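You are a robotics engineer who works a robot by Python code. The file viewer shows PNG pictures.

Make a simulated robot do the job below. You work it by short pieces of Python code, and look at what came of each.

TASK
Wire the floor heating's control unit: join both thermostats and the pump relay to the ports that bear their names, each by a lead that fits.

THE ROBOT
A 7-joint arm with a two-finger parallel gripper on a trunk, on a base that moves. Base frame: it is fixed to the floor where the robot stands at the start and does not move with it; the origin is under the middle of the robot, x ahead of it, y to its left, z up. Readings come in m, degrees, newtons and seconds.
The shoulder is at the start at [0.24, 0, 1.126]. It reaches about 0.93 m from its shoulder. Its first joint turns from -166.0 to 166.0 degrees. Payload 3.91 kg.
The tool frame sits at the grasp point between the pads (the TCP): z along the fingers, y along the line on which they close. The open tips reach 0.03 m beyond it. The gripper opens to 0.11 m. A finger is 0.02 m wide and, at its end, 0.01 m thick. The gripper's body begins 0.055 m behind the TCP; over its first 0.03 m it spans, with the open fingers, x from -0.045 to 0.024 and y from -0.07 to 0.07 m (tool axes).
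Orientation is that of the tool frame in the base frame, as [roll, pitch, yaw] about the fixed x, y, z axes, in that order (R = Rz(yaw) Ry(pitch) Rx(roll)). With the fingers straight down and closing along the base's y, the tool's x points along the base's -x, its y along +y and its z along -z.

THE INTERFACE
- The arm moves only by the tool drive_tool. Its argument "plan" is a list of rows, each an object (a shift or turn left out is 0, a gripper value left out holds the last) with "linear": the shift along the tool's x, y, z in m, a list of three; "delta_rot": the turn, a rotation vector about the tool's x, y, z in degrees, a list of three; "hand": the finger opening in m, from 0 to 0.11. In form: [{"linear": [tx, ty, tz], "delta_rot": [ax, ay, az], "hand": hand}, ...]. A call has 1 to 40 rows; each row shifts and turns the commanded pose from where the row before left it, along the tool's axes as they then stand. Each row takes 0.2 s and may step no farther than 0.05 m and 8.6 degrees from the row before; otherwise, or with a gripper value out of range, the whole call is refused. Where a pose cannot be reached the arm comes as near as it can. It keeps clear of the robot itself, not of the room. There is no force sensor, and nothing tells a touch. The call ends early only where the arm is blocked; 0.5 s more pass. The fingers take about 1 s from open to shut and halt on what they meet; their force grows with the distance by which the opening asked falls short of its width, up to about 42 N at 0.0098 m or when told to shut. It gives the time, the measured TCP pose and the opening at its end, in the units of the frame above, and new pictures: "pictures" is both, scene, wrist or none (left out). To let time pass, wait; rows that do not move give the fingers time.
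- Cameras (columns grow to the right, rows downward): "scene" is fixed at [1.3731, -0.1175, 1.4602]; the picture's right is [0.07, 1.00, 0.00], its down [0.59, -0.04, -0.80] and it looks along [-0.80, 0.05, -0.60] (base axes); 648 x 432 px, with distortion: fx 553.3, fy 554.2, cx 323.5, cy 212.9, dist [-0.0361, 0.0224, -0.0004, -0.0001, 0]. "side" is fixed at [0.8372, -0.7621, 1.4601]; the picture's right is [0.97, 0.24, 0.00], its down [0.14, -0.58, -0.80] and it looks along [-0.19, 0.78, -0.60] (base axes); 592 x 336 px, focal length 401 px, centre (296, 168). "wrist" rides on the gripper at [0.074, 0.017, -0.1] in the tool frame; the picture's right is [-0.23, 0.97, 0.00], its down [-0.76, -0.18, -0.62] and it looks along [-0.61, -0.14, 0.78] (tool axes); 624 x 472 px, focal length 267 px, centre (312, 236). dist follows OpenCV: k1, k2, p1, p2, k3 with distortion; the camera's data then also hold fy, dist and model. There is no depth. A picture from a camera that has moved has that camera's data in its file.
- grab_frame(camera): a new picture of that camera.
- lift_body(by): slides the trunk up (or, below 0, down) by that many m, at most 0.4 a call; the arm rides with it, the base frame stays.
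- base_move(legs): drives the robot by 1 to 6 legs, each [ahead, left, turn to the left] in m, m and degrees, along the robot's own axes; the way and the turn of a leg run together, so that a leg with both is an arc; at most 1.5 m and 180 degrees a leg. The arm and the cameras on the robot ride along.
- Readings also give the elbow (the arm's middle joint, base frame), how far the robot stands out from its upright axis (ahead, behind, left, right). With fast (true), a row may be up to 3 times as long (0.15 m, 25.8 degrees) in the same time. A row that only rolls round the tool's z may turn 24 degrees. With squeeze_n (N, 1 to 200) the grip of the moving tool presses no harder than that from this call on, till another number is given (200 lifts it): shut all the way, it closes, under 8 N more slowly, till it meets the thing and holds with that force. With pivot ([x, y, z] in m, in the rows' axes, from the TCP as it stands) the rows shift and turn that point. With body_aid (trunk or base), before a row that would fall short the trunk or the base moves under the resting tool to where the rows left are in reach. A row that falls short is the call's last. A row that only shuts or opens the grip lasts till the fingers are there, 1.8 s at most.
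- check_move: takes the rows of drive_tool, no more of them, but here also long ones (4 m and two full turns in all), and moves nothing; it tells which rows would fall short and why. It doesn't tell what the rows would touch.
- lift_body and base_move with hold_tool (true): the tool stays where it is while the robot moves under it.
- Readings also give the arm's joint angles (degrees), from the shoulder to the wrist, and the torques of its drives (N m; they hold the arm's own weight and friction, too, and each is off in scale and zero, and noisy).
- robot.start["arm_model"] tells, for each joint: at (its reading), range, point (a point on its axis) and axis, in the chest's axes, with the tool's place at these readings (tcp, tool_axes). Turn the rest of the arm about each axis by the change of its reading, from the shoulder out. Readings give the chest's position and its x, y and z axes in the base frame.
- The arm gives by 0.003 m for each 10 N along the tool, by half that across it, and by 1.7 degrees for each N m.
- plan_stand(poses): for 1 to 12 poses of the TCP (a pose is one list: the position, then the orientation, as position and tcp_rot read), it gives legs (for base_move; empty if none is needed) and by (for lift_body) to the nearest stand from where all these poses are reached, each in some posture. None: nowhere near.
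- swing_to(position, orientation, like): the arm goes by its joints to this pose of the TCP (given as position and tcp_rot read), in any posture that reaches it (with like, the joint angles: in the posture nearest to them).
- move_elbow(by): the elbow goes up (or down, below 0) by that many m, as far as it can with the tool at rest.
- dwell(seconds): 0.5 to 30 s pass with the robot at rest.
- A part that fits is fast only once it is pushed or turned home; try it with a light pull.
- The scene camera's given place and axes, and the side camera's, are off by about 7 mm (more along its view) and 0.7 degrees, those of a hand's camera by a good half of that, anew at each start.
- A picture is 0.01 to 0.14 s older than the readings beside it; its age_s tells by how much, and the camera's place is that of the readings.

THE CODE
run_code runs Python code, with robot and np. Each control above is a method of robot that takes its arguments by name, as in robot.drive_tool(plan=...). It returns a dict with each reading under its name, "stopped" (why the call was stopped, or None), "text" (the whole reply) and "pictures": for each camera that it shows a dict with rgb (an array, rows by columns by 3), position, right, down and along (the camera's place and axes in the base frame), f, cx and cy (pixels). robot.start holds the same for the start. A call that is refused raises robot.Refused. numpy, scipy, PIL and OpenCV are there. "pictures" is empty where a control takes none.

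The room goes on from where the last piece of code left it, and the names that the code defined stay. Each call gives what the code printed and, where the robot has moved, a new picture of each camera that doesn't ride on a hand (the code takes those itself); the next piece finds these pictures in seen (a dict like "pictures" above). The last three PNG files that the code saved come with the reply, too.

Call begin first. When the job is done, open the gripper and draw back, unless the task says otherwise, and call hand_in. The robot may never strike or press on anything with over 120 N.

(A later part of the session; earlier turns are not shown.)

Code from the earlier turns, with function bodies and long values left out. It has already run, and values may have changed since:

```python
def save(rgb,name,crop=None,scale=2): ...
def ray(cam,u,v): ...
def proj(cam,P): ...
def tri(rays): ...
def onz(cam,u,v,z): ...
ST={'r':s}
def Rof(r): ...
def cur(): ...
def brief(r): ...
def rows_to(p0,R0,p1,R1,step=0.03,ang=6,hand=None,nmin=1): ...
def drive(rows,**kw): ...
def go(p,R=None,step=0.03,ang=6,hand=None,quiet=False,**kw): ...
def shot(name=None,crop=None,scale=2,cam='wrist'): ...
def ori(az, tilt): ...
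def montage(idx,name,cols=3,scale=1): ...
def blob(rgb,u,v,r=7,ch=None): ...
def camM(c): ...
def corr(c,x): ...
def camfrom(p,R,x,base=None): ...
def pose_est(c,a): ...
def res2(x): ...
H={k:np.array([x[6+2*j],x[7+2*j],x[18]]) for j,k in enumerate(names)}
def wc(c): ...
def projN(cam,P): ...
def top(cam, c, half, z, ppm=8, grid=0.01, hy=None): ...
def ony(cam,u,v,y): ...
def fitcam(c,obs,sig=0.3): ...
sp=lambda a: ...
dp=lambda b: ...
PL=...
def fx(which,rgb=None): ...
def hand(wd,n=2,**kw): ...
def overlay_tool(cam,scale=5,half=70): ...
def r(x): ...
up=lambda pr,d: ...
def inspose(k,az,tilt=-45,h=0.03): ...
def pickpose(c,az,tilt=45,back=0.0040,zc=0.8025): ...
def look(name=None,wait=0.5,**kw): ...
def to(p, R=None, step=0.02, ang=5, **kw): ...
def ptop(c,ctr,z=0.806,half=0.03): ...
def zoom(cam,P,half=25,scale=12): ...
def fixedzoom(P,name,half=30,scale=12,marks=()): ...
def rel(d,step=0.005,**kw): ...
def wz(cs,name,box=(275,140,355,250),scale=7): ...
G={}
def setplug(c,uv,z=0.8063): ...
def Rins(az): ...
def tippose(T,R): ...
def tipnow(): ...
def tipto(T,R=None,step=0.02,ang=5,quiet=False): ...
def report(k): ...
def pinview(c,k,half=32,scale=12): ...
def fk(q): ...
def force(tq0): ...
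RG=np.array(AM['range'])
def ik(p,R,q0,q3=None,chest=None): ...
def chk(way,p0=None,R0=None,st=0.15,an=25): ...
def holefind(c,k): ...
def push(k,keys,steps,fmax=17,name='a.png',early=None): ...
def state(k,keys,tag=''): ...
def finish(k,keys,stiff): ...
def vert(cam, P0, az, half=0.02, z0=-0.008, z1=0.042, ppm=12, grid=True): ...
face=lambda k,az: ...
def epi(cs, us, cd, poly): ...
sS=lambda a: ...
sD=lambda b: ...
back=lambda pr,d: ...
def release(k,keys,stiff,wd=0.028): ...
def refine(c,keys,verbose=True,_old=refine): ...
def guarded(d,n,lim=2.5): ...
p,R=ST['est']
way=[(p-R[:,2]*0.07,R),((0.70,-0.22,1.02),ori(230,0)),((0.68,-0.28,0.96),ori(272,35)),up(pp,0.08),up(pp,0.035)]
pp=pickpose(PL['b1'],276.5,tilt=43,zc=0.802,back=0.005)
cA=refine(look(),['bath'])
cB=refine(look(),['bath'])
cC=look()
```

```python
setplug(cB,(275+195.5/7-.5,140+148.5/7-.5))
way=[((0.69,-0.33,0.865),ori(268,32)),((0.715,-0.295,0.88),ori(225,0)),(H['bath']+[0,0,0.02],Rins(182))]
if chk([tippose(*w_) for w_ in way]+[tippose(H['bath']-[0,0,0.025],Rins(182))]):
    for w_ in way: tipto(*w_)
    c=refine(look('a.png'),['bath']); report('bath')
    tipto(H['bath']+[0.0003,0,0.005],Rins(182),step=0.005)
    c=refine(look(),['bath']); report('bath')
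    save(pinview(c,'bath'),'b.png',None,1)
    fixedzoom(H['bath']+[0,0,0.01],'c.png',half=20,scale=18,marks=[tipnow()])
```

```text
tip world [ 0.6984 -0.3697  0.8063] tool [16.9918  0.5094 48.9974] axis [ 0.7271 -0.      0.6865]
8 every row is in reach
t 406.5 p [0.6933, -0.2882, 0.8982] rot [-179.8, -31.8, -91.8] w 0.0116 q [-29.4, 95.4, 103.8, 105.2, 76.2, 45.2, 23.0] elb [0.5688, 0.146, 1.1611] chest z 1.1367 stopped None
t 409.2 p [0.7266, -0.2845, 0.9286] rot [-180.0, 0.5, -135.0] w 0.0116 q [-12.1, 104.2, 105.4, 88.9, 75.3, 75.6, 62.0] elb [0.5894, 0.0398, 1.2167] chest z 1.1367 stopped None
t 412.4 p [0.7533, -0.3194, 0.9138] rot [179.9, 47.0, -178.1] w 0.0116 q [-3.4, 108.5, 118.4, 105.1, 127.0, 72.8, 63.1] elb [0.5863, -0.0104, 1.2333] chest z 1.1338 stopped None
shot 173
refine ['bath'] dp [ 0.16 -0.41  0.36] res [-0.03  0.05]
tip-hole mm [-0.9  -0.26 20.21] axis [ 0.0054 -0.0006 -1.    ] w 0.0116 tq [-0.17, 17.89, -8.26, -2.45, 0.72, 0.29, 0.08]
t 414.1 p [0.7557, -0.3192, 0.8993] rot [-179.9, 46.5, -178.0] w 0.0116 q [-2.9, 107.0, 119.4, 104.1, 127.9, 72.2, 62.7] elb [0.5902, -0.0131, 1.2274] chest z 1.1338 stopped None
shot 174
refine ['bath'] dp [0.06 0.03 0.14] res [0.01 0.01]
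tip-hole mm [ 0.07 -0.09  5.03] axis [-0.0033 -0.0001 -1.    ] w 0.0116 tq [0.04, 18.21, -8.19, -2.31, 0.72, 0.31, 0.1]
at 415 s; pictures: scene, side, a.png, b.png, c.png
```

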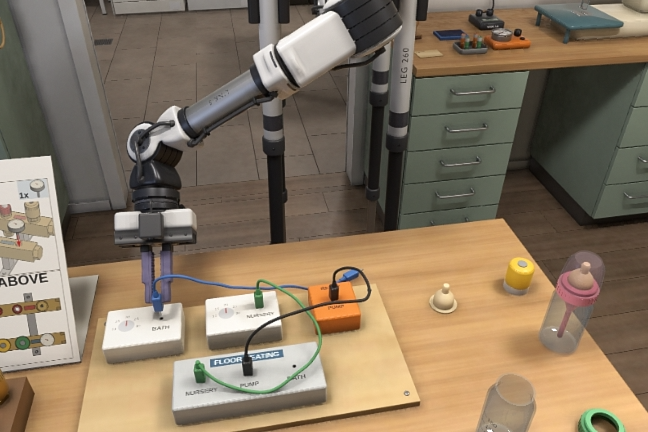

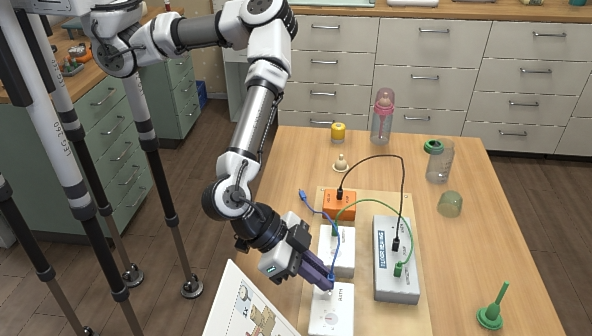

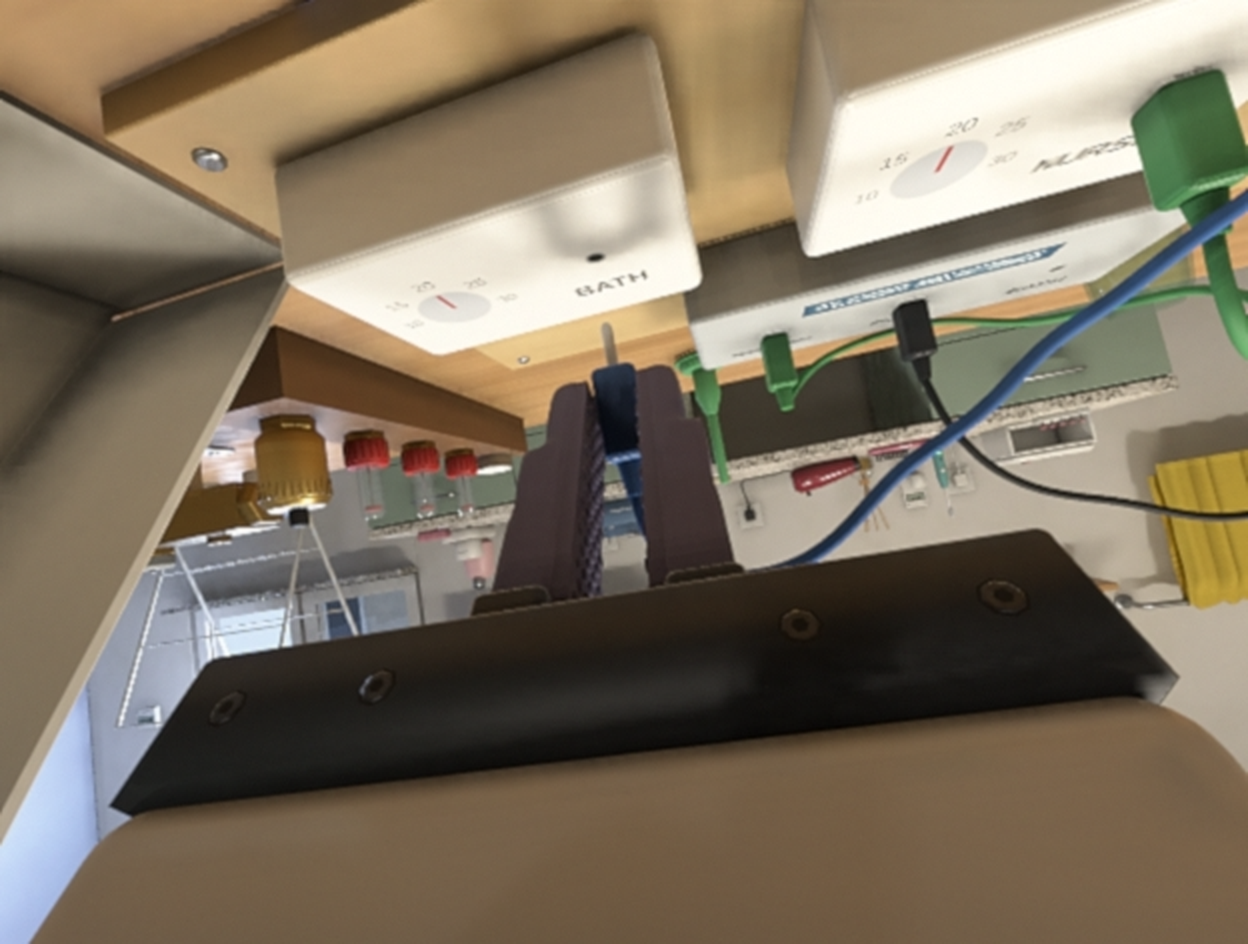

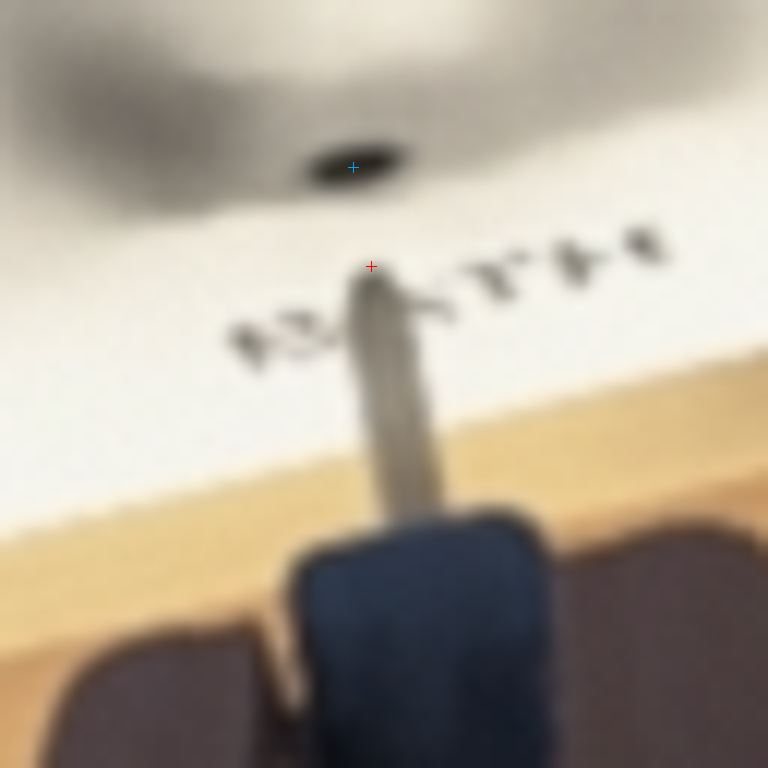

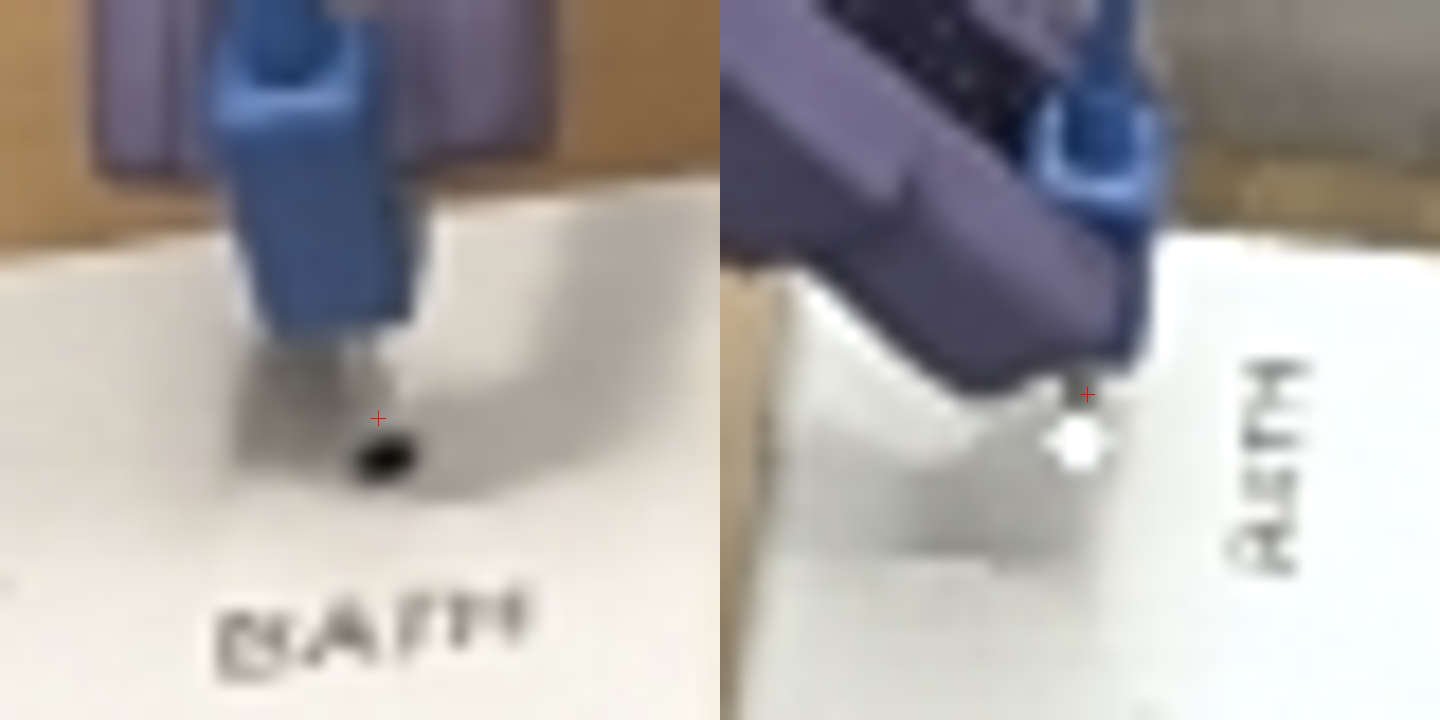

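```python
tipto(H['bath']+[0.0003,0,0.002],None,step=0.002,quiet=True)
c=refine(look(),['bath']); report('bath'); G['tq0']=np.array(ST['r']['joint torques'])
d=H['bath']+[0.0003,0,0]-tipnow(); d[2]=-0.0015
rel(d*[0.6,0.6,1],0.001)
c=push('bath',[],[0.002,0.002,0.003,0.003,0.003,0.003,0.002,0.002,0.002,0.002,0.002,0.002])
```

```text
shot 175
refine ['bath'] dp [ 0.11 -0.67  0.39] res [-0.06  0.05]
tip-hole mm [0.16 0.02 2.47] axis [-0.0025 -0.0004 -1.    ] w 0.0116 tq [0.03, 17.93, -8.2, -2.06, 0.71, 0.34, 0.12]
shot 176
  cmd 2.0 tip-hole [ 1.22  0.8  -0.81] F [-0.5  0.1  0.1] ax [-0.002  0.   ] w 0.0116
shot 177
  cmd 2.0 tip-hole [ 1.01 -0.11 -3.05] F [-0.6 -0.5  0.4] ax [-0.003  0.   ] w 0.0116
shot 178
  cmd 3.0 tip-hole [ 0.92  0.21 -4.8 ] F [ 0.  -0.5  3.5] ax [ 0.001 -0.   ] w 0.0116
shot 179
  cmd 3.0 tip-hole [ 0.36  0.26 -7.87] F [-2.   0.3  3.9] ax [-0.002  0.   ] w 0.0116
shot 180
  cmd 3.0 tip-hole [ 0.72 -0.04 -8.37] F [-2.7  1.   7.1] ax [0.001 0.001] w 0.0116
shot 181
  cmd 3.0 tip-hole [ 1.6   0.3  -9.81] F [-2.9  1.2 10.6] ax [0.006 0.001] w 0.0116
shot 182
  cmd 2.0 tip-hole [  0.76  -0.25 -12.85] F [-2.5  1.1  9.1] ax [0.006 0.001] w 0.0116
shot 183
  cmd 2.0 tip-hole [ -0.29   0.28 -14.91] F [-2.3 -0.3  8.9] ax [ 0.005 -0.001] w 0.0116
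shot 184
  cmd 2.0 tip-hole [  0.29  -0.26 -14.18] F [-2.5  0.4 13.4] ax [0.008 0.001] w 0.0116
shot 185
  cmd 2.0 tip-hole [  0.16  -0.33 -14.41] F [-2.9  0.7 17.2] ax [ 0.014 -0.001] w 0.0116
at 430 s; pictures: scene, side, a.png
```

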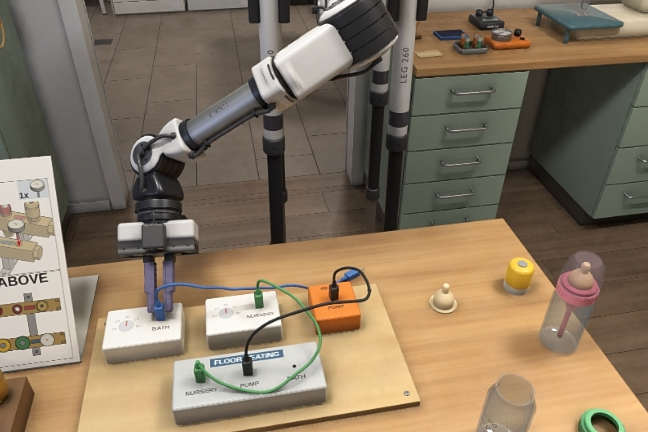

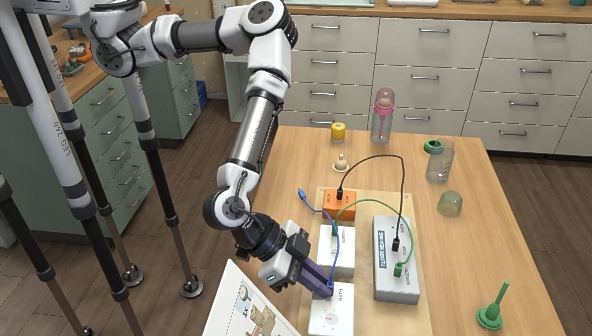

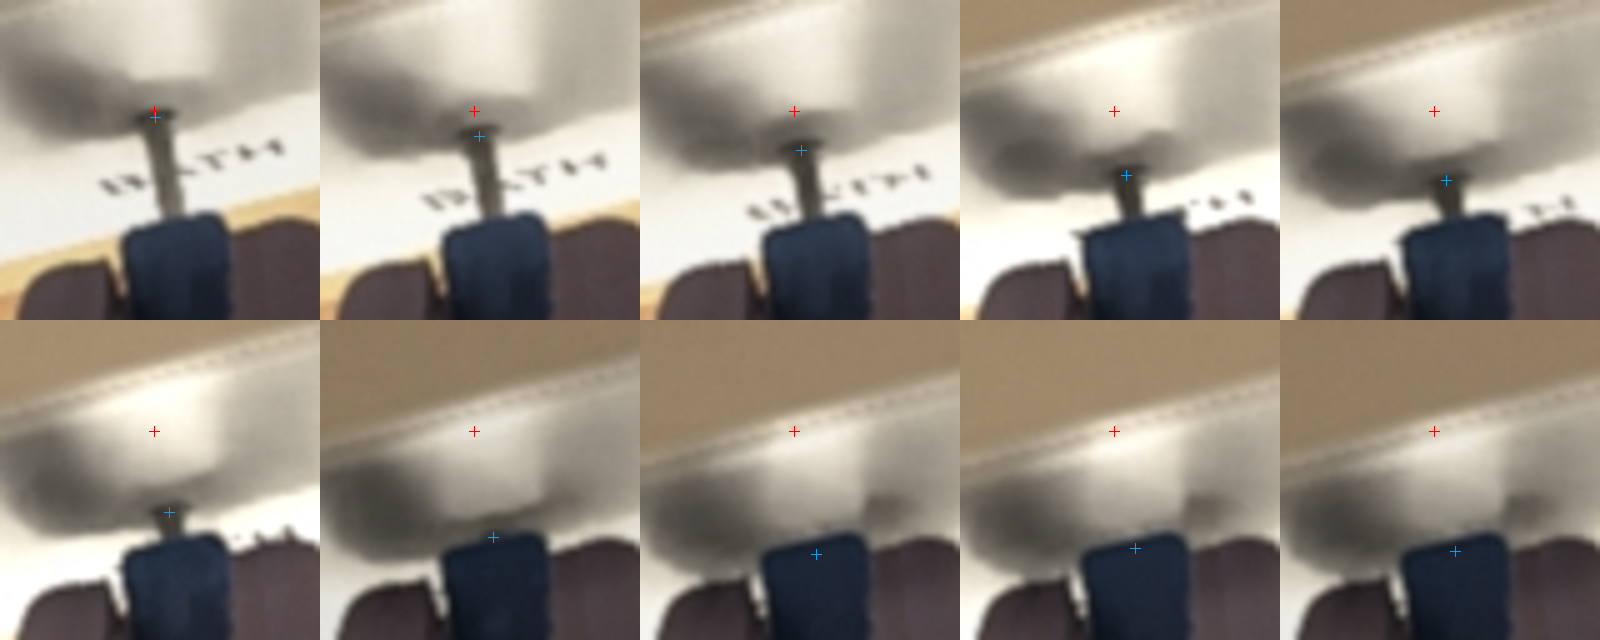

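```python
c=release('bath',[],2.0)
p,R=ST['est']
ok=guarded(-R[:,2]*0.045,3,3)
if ok:
    c=look(); save(vert(c,face('bath',182),182,0.018),'b.png',None,1)
    ok=guarded([-0.03,0.0,0.04],2,3.5)
if ok:
    go((0.64,-0.22,1.02),ori(190,-10)); go((0.66,-0.05,0.99),ori(200,10)); go((0.66,-0.03,0.93),ori(200,10))
    c=look('a.png')
    save(top(c,(0.665,-0.05),0.075,0.8063,ppm=6,hy=0.10),'c.png',None,1)
```

```text
shot 186
   unload tip-hole [ -0.25  -0.18 -14.14] F [-2.   0.8  6.2]
shot 187
   pull tip-hole [  0.04   0.79 -14.94] F [-1.4  0.4  3.8]
shot 188
   pull tip-hole [  0.24   0.02 -14.26] F [-2.7  0.6  2.9]
shot 189
   pull tip-hole [ -0.26   0.19 -14.28] F [-3.2 -0.   0.7]
shot 190
   pull tip-hole [  0.35   0.4  -14.32] F [-3.  -0.3 -2. ]
shot 191
   neutral tip-hole [  0.18   0.34 -14.82] F [-2.1 -2.3 -0.6]
width 0.0274
  step F [-1.2  0.9  1. ]
  step F [-0.   0.2  0.9]
  step F [-0.3  0.2  0.2]
shot 192
  step F [-0.2  0.4  0.4]
  step F [-0.2 -0.4  0.2]
t 445.9 p [0.6397, -0.2217, 1.0231] rot [-179.9, 10.3, -170.3] w 0.0274 q [-28.2, 106.1, 84.8, 116.5, 83.5, 88.8, 81.3] elb [0.5603, 0.1333, 1.2307] chest z 1.1285 stopped None
  err mm [-0.3 -1.7  3.1] deg 0.45
t 447.5 p [0.6583, -0.0494, 0.9891] rot [179.8, -10.1, -159.9] w 0.0274 q [-51.9, 96.4, 84.7, 112.4, 72.2, 94.2, 98.4] elb [0.4872, 0.2618, 1.17] chest z 1.1283 stopped None
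  err mm [-1.7  0.6 -0.9] deg 0.23
t 448.6 p [0.6616, -0.0285, 0.9313] rot [179.9, -10.2, -159.9] w 0.0274 q [-54.4, 92.2, 90.8, 113.1, 78.5, 90.6, 101.3] elb [0.4791, 0.2718, 1.1411] chest z 1.1283 stopped None
  err mm [1.6 1.5 1.3] deg 0.24
shot 193
at 449 s; pictures: scene, side, b.png, a.png, c.png
```

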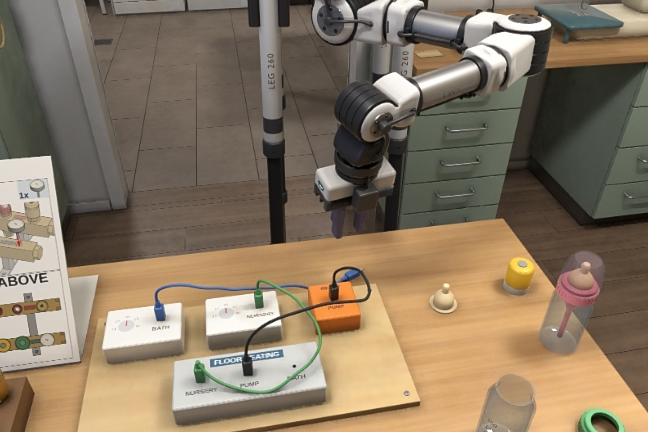

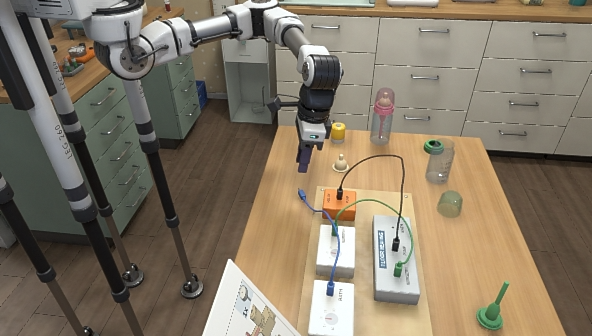

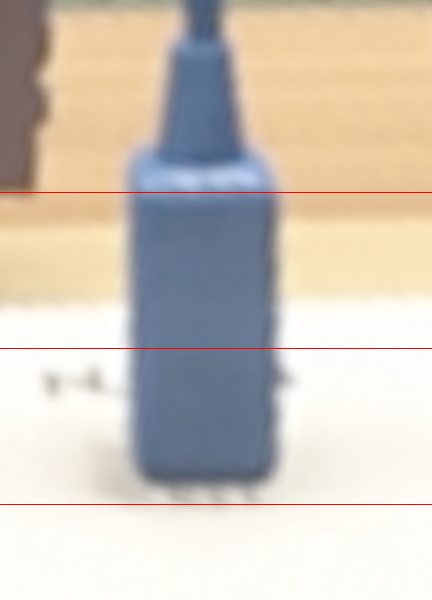

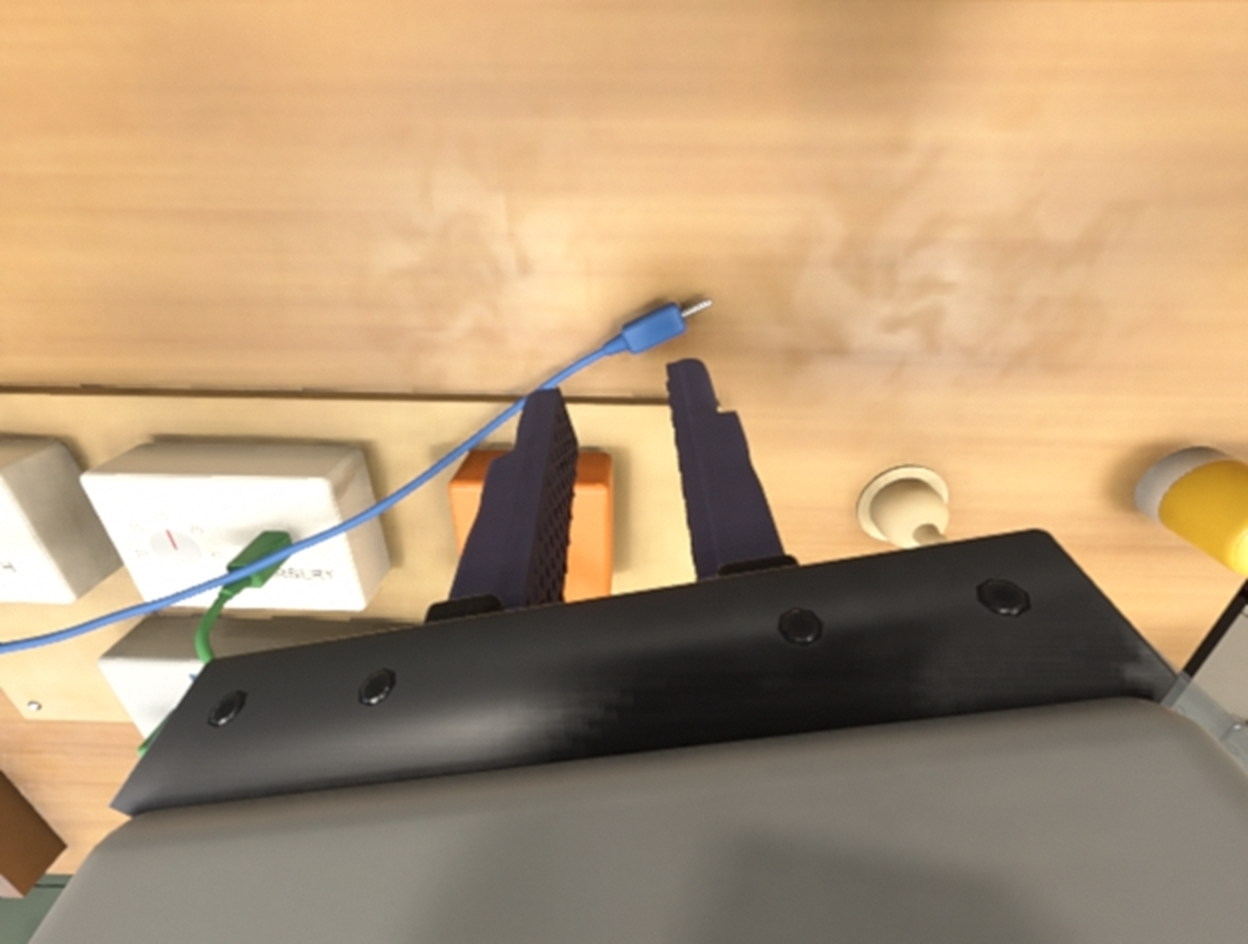

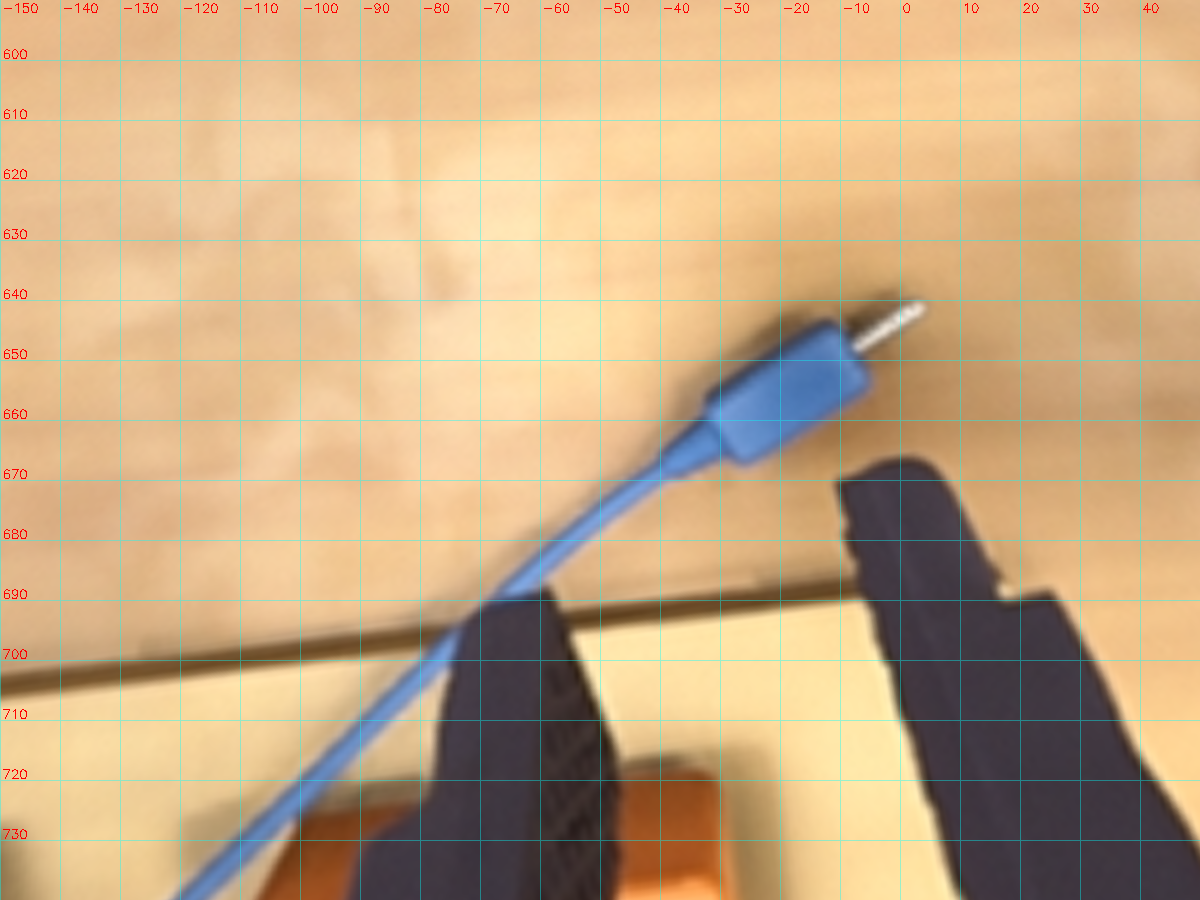

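```python
for ctr in ((0.60,-0.03),(0.60,-0.06),(0.62,-0.06),(0.60,-0.10)):
  for tilt in (48,55):
    out=[]
    for az in (100,105,110,115,120,125,130):
        p,R=pickpose(ctr,az,tilt,zc=0.802,back=0.001); best=None
        q=[-30,100,120,110,80,100,170]
        for q3 in (105,115,125,135,145):
            q,e=ik(p,R,q,q3); m=min((RG[:,1]-q).min(),(q-RG[:,0]).min())
            if e<0.1 and(best is None or m>best[0]): best=(m,q)
        out.append('%d:%+.0f'%(az,best[0]))
    print(ctr,tilt,out,best[1].round(0))
```

```text
(0.6, -0.03) 48 ['100:-1', '105:+1', '110:+2', '115:+4', '120:+6', '125:+7', '130:+9'] [-22. 100. 125.  99.  68. 100. 163.]
(0.6, -0.03) 55 ['100:-0', '105:+1', '110:+3', '115:+4', '120:+6', '125:+7', '130:+8'] [-19.  97. 125.  94.  67. 107. 163.]
(0.6, -0.06) 48 ['100:+1', '105:+2', '110:+3', '115:+5', '120:+7', '125:+9', '130:+11'] [-18. 100. 125.  96.  65. 100. 161.]
(0.6, -0.06) 55 ['100:+0', '105:+2', '110:+4', '115:+5', '120:+7', '125:+7', '130:+8'] [-15.  96. 125.  91.  65. 107. 162.]
(0.62, -0.06) 48 ['100:-3', '105:-0', '110:+2', '115:+3', '120:+4', '125:+6', '130:+8'] [-17.  99. 125.  92.  66. 101. 164.]
(0.62, -0.06) 55 ['100:-3', '105:-1', '110:+0', '115:+2', '120:+4', '125:+6', '130:+6'] [-14.  96. 125.  87.  66. 109. 165.]
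(0.6, -0.1) 48 ['100:+2', '105:+3', '110:+4', '115:+6', '120:+8', '125:+10', '130:+12'] [-12.  99. 125.  93.  62. 100. 160.]
(0.6, -0.1) 55 ['100:+1', '105:+3', '110:+4', '115:+6', '120:+7', '125:+7', '130:+8'] [-10.  96. 125.  87.  62. 107. 160.]
at 449 s; pictures: none, as the robot has not moved
```

```python
ctr=np.array([0.6548,-0.0188]); Rv=ori(302,0)
pv=(np.r_[ctr,0.8325],Rv)
way=[((0.64,-0.03,0.97),ori(250,0)),up(pv,0.10),up(pv,0.035)]
tgt=(np.array([0.597,-0.040,0.8325]),ori(278,0))
if chk(way+[pv,up(pv,0.01),up(tgt,0.01),tgt]):
    hand(0.026)
    for w_ in way: go(*w_)
    c=look('a.png'); print(c['p']-pv[0])
    save(top(c,ctr,0.035,0.8063,ppm=12),'b.png',None,1)
```

```text
11 every row is in reach
width 0.0258
t 452.0 p [0.6376, -0.0299, 0.9691] rot [-179.9, 0.1, -110.0] w 0.0258 q [-58.1, 100.7, 88.3, 123.6, 80.3, 85.5, 44.6] elb [0.4567, 0.2813, 1.1939] chest z 1.1283 stopped None
  err mm [-2.4  0.1 -0.9] deg 0.14
t 454.2 p [0.6573, -0.0192, 0.9307] rot [179.8, 0.2, -58.2] w 0.0258 q [-57.2, 101.0, 95.1, 120.5, 82.8, 80.3, -4.0] elb [0.4586, 0.2793, 1.1944] chest z 1.1283 stopped None
  err mm [ 2.5 -0.4 -1.8] deg 0.35
t 455.2 p [0.6554, -0.0185, 0.8679] rot [-179.8, -0.1, -57.9] w 0.0258 q [-56.0, 96.7, 102.8, 120.5, 90.8, 75.5, -6.1] elb [0.4677, 0.2764, 1.1627] chest z 1.1283 stopped None
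  err mm [0.6 0.3 0.4] deg 0.25
shot 194
[ 0.0003 -0.0001  0.0358]
at 456 s; pictures: scene, side, a.png, b.png
```

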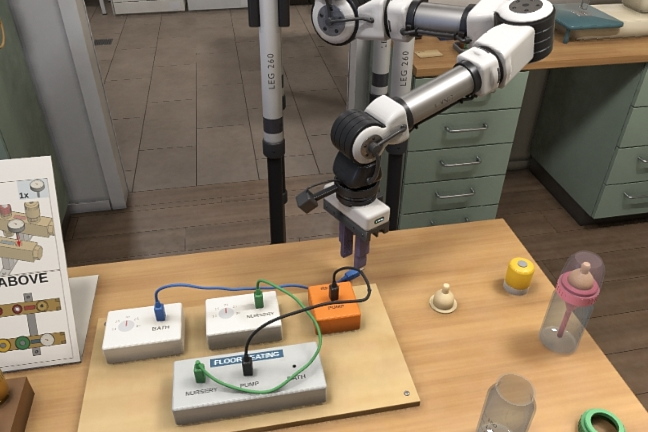

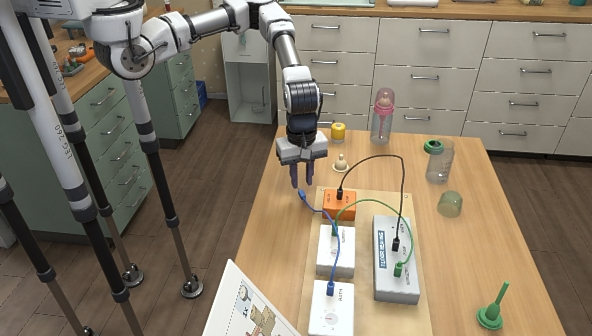

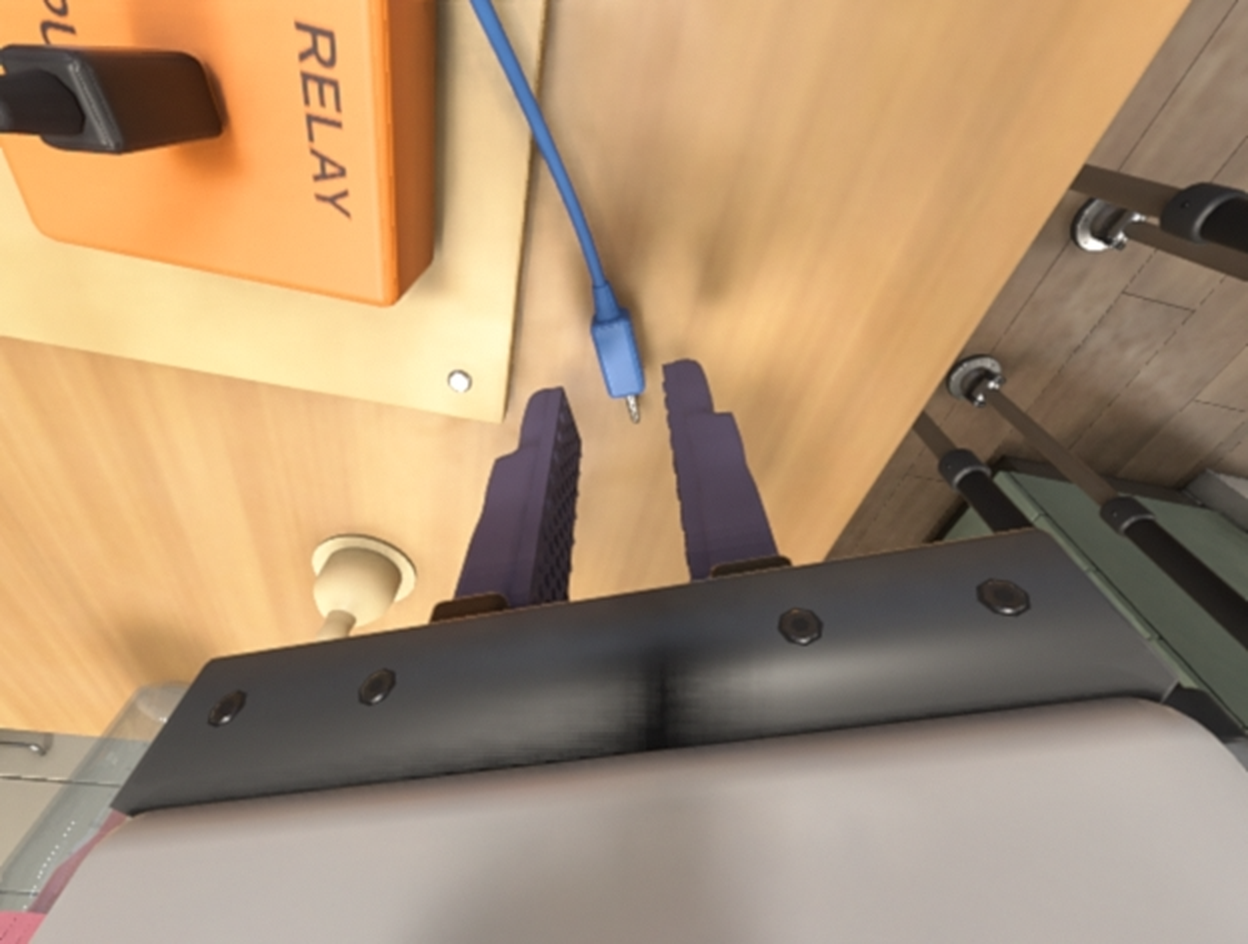

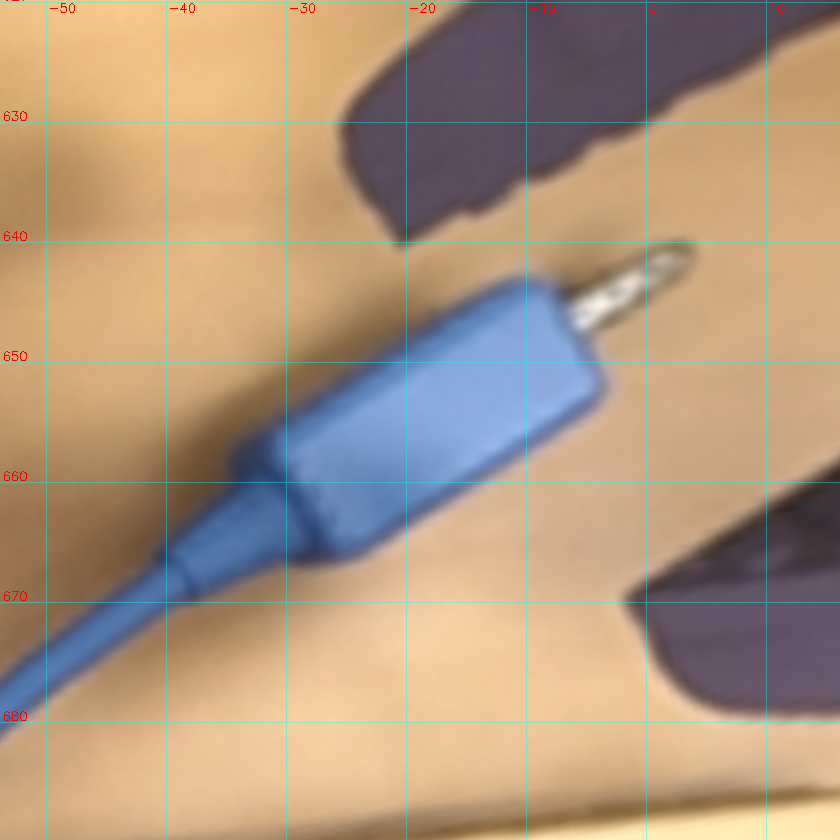

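```python
to(*pv,step=0.008)
hand(0.0,3,squeeze_n=25)
rel([0,0,0.006],0.003)
tq=np.array(ST['r']['joint torques'])
to(*up(tgt,0.006),step=0.012,ang=5); print(np.array(ST['r']['joint torques'])-tq)
to(*tgt,step=0.003)
cA=look()
hand(0.04,3,squeeze_n=200)
rel([0,0,0.04],0.01)
c=look('a.png')
save(top(c,(0.597,-0.04),0.04,0.8063,ppm=11),'b.png',None,1)
fixedzoom((0.597,-0.04,0.806),'c.png')
```

```text
t 457.2 p [0.6546, -0.0197, 0.8308] rot [-179.8, -0.1, -57.8] w 0.0258 q [-55.3, 92.0, 107.0, 119.1, 96.9, 74.1, -6.8] elb [0.4736, 0.2761, 1.1393] chest z 1.1369 stopped None
width 0.0119
t 461.3 p [0.5962, -0.0395, 0.8381] rot [179.9, -0.3, -82.1] w 0.0119 q [-56.5, 93.2, 108.4, 129.5, 99.4, 73.6, 8.3] elb [0.4662, 0.2812, 1.1528] chest z 1.1396 stopped None
[-0.26 -0.98  1.15  0.24  0.03 -0.12  0.01]
t 462.2 p [0.5953, -0.0407, 0.8319] rot [179.8, -0.2, -82.1] w 0.0119 q [-56.1, 92.7, 109.2, 129.2, 100.2, 73.3, 8.0] elb [0.4698, 0.2811, 1.1426] chest z 1.1397 stopped None
shot 195
width 0.0399
shot 196
at 466 s; pictures: scene, side, a.png, b.png, c.png
```

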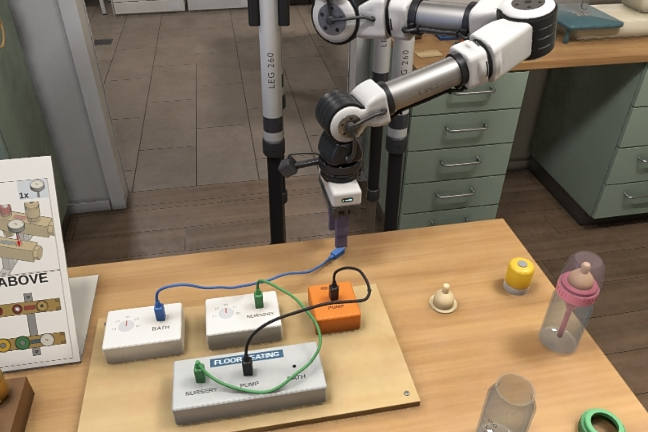

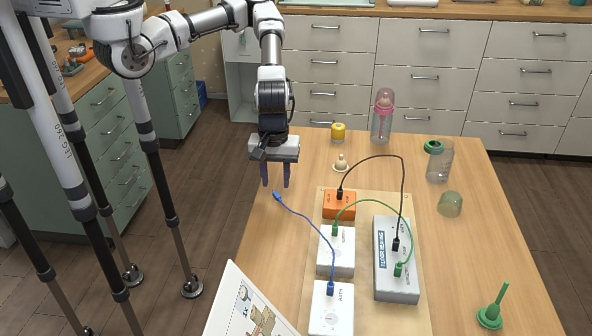

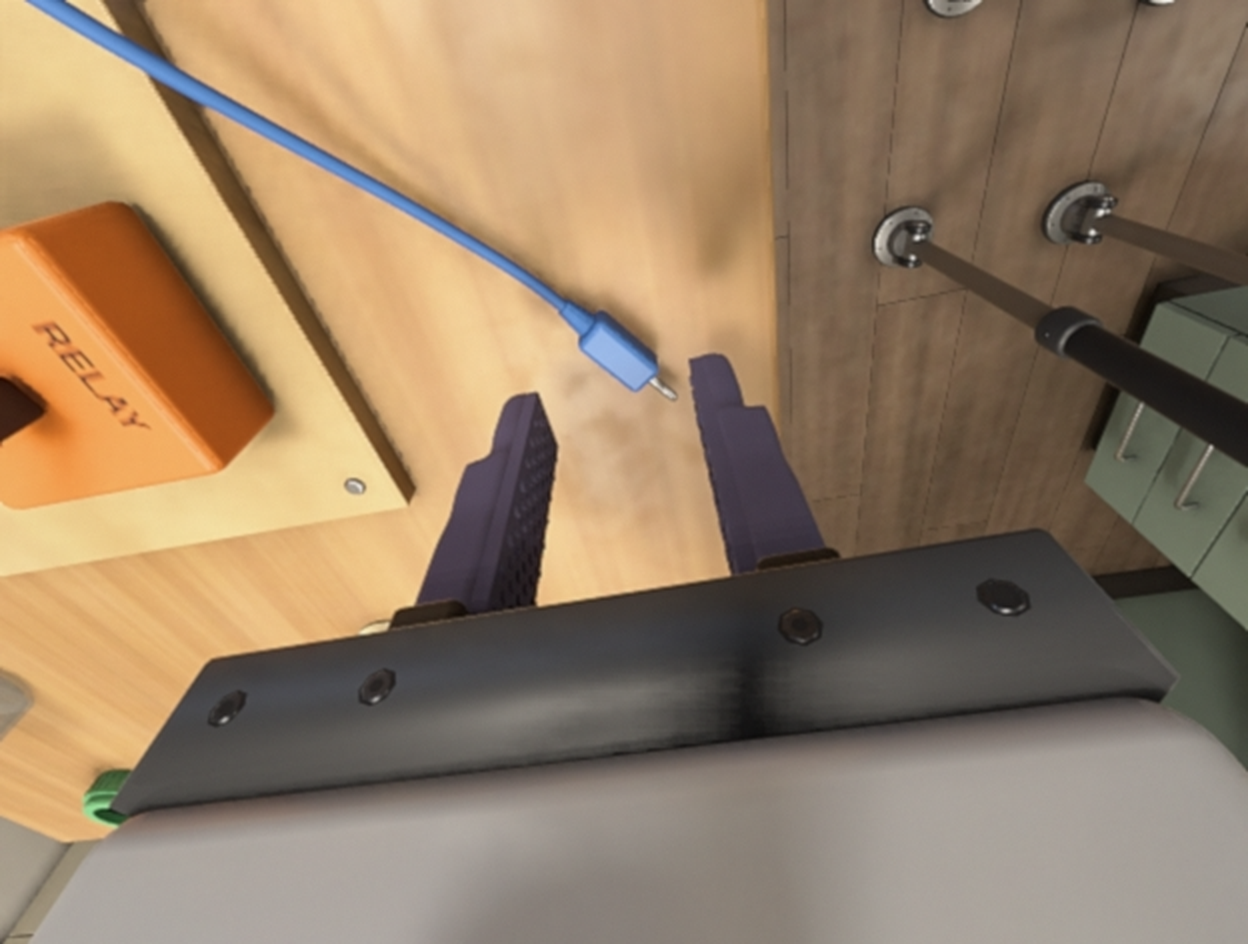

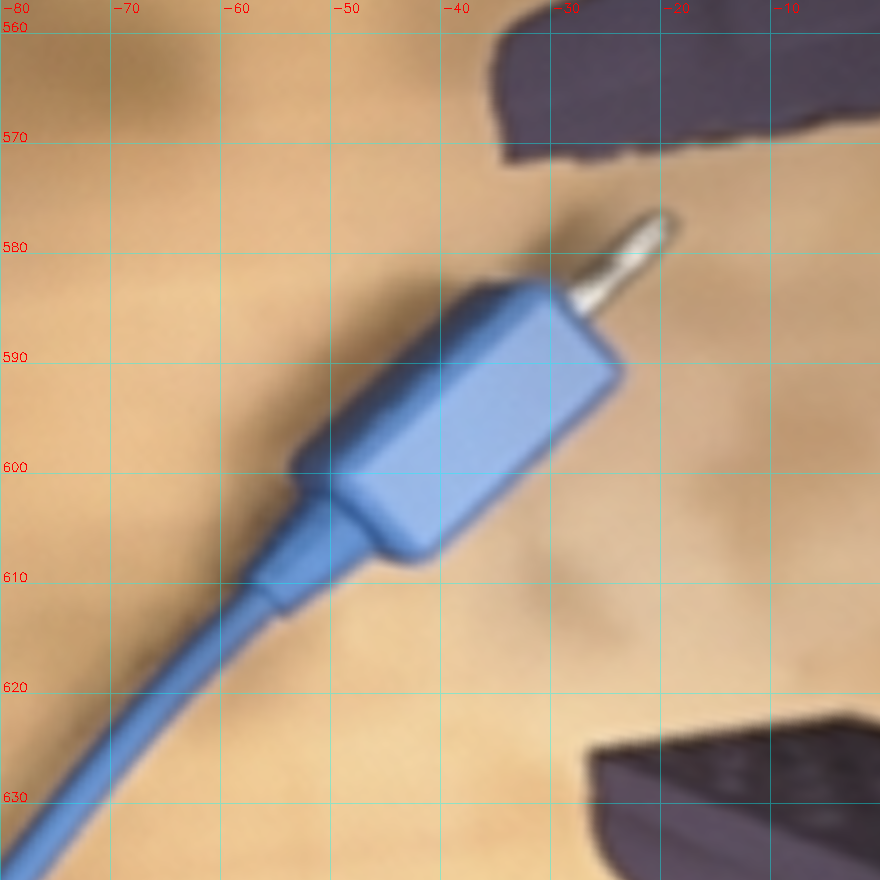

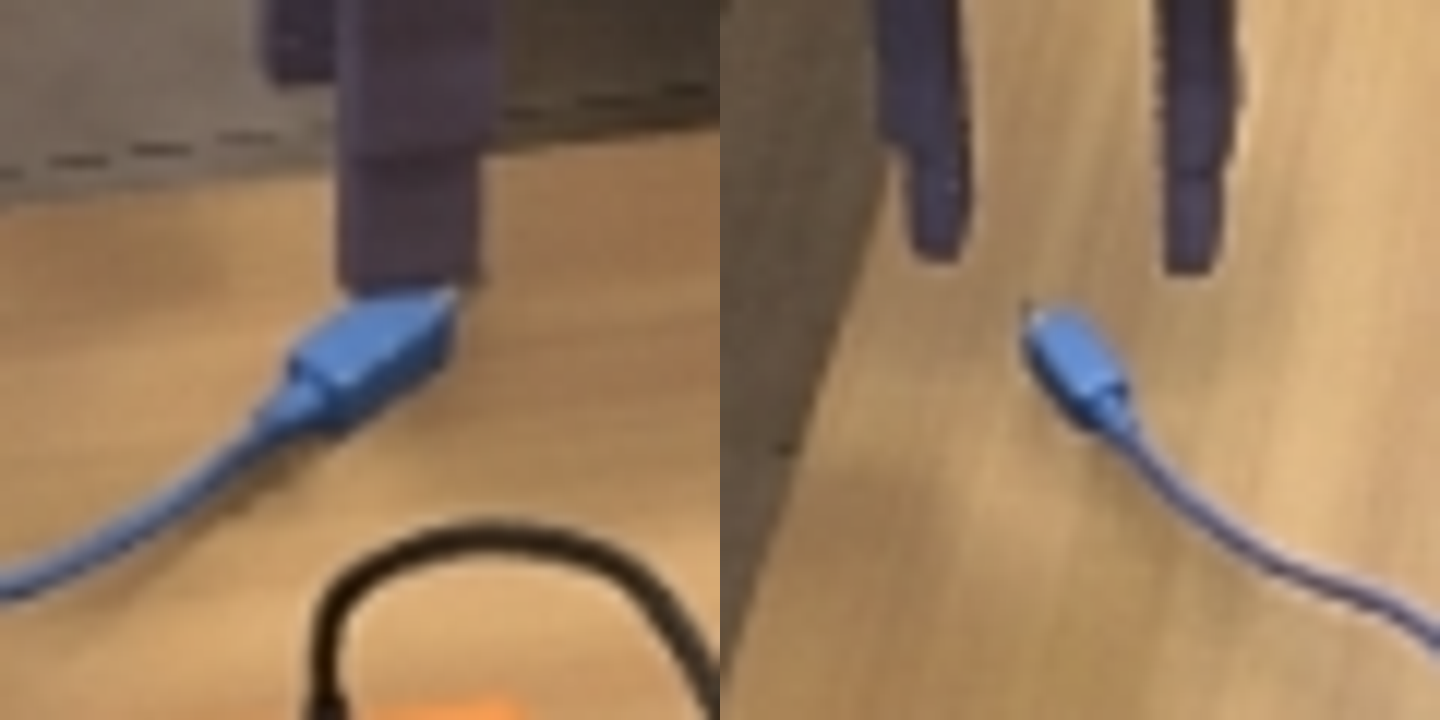

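```python
PL['b2']=(0.5948,-0.0388); AZ=125; TL=55
pp=pickpose(PL['b2'],AZ,TL,zc=0.802,back=0.0005)
way=[((0.61,-0.05,0.97),ori(260,0)),((0.62,-0.05,0.97),ori(180,5)),((0.61,-0.05,0.94),ori(140,35)),up(pp,0.09),up(pp,0.05)]
Ri=ori(186.5,-35); tipT=np.array([0.0105,0,0.054])
later=[pp,up(pp,0.05),((0.66,-0.10,0.97),ori(150,25)),((0.74,-0.14,1.0),ori(186,-15)),(H['cuB']+[0,0,0.05]-Ri@tipT,Ri),(H['cuB']-[0,0,0.025]-Ri@tipT,Ri)]
if chk(way+later):
    hand(0.030)
    for w_ in way: go(*w_)
    c=look('a.png'); print(c['p']-pp[0])
    save(fx('scene')['rgb'],'b.png',(130,130,430,380),4); save(fx('side')['rgb'],'c.png',(220,110,440,336),4)
```

```text
18 every row is in reach
width 0.03
t 468.6 p [0.6091, -0.05, 0.9705] rot [-179.9, 0.3, -99.9] w 0.03 q [-57.2, 103.3, 88.8, 128.6, 79.0, 82.9, 29.0] elb [0.4592, 0.2767, 1.2148] chest z 1.1312 stopped None
  err mm [-0.9  0.   0.5] deg 0.33
t 471.7 p [0.6204, -0.0488, 0.9681] rot [-179.7, -5.2, -179.9] w 0.03 q [-55.0, 96.2, 86.5, 123.3, 78.0, 91.2, 111.4] elb [0.4759, 0.2721, 1.1708] chest z 1.1312 stopped None
  err mm [ 0.4  1.2 -1.9] deg 0.38
t 473.9 p [0.6106, -0.0501, 0.9413] rot [179.5, -35.0, 140.2] w 0.03 q [-36.9, 102.7, 103.2, 108.8, 65.4, 104.5, 151.0] elb [0.5437, 0.1871, 1.205] chest z 1.1341 stopped None
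  err mm [ 0.6 -0.1  1.3] deg 0.42
t 475.2 p [0.6052, -0.0567, 0.916] rot [-179.8, -55.0, 124.9] w 0.03 q [-21.9, 105.0, 117.2, 101.8, 62.6, 113.5, 162.4] elb [0.5799, 0.1043, 1.2048] chest z 1.1244 stopped None
  err mm [-0.8568 -1.8237 -0.9892] deg 0.13
t 476.1 p [0.6064, -0.0533, 0.8763] rot [-179.9, -55.0, 125.1] w 0.03 q [-20.5, 101.6, 120.5, 99.9, 65.6, 110.9, 162.6] elb [0.5843, 0.098, 1.1801] chest z 1.1246 stopped None
  err mm [ 0.3432  1.5763 -0.6892] deg 0.19
shot 197
[-0.      0.0007  0.0502]
at 477 s; pictures: scene, side, a.png, b.png, c.png
```

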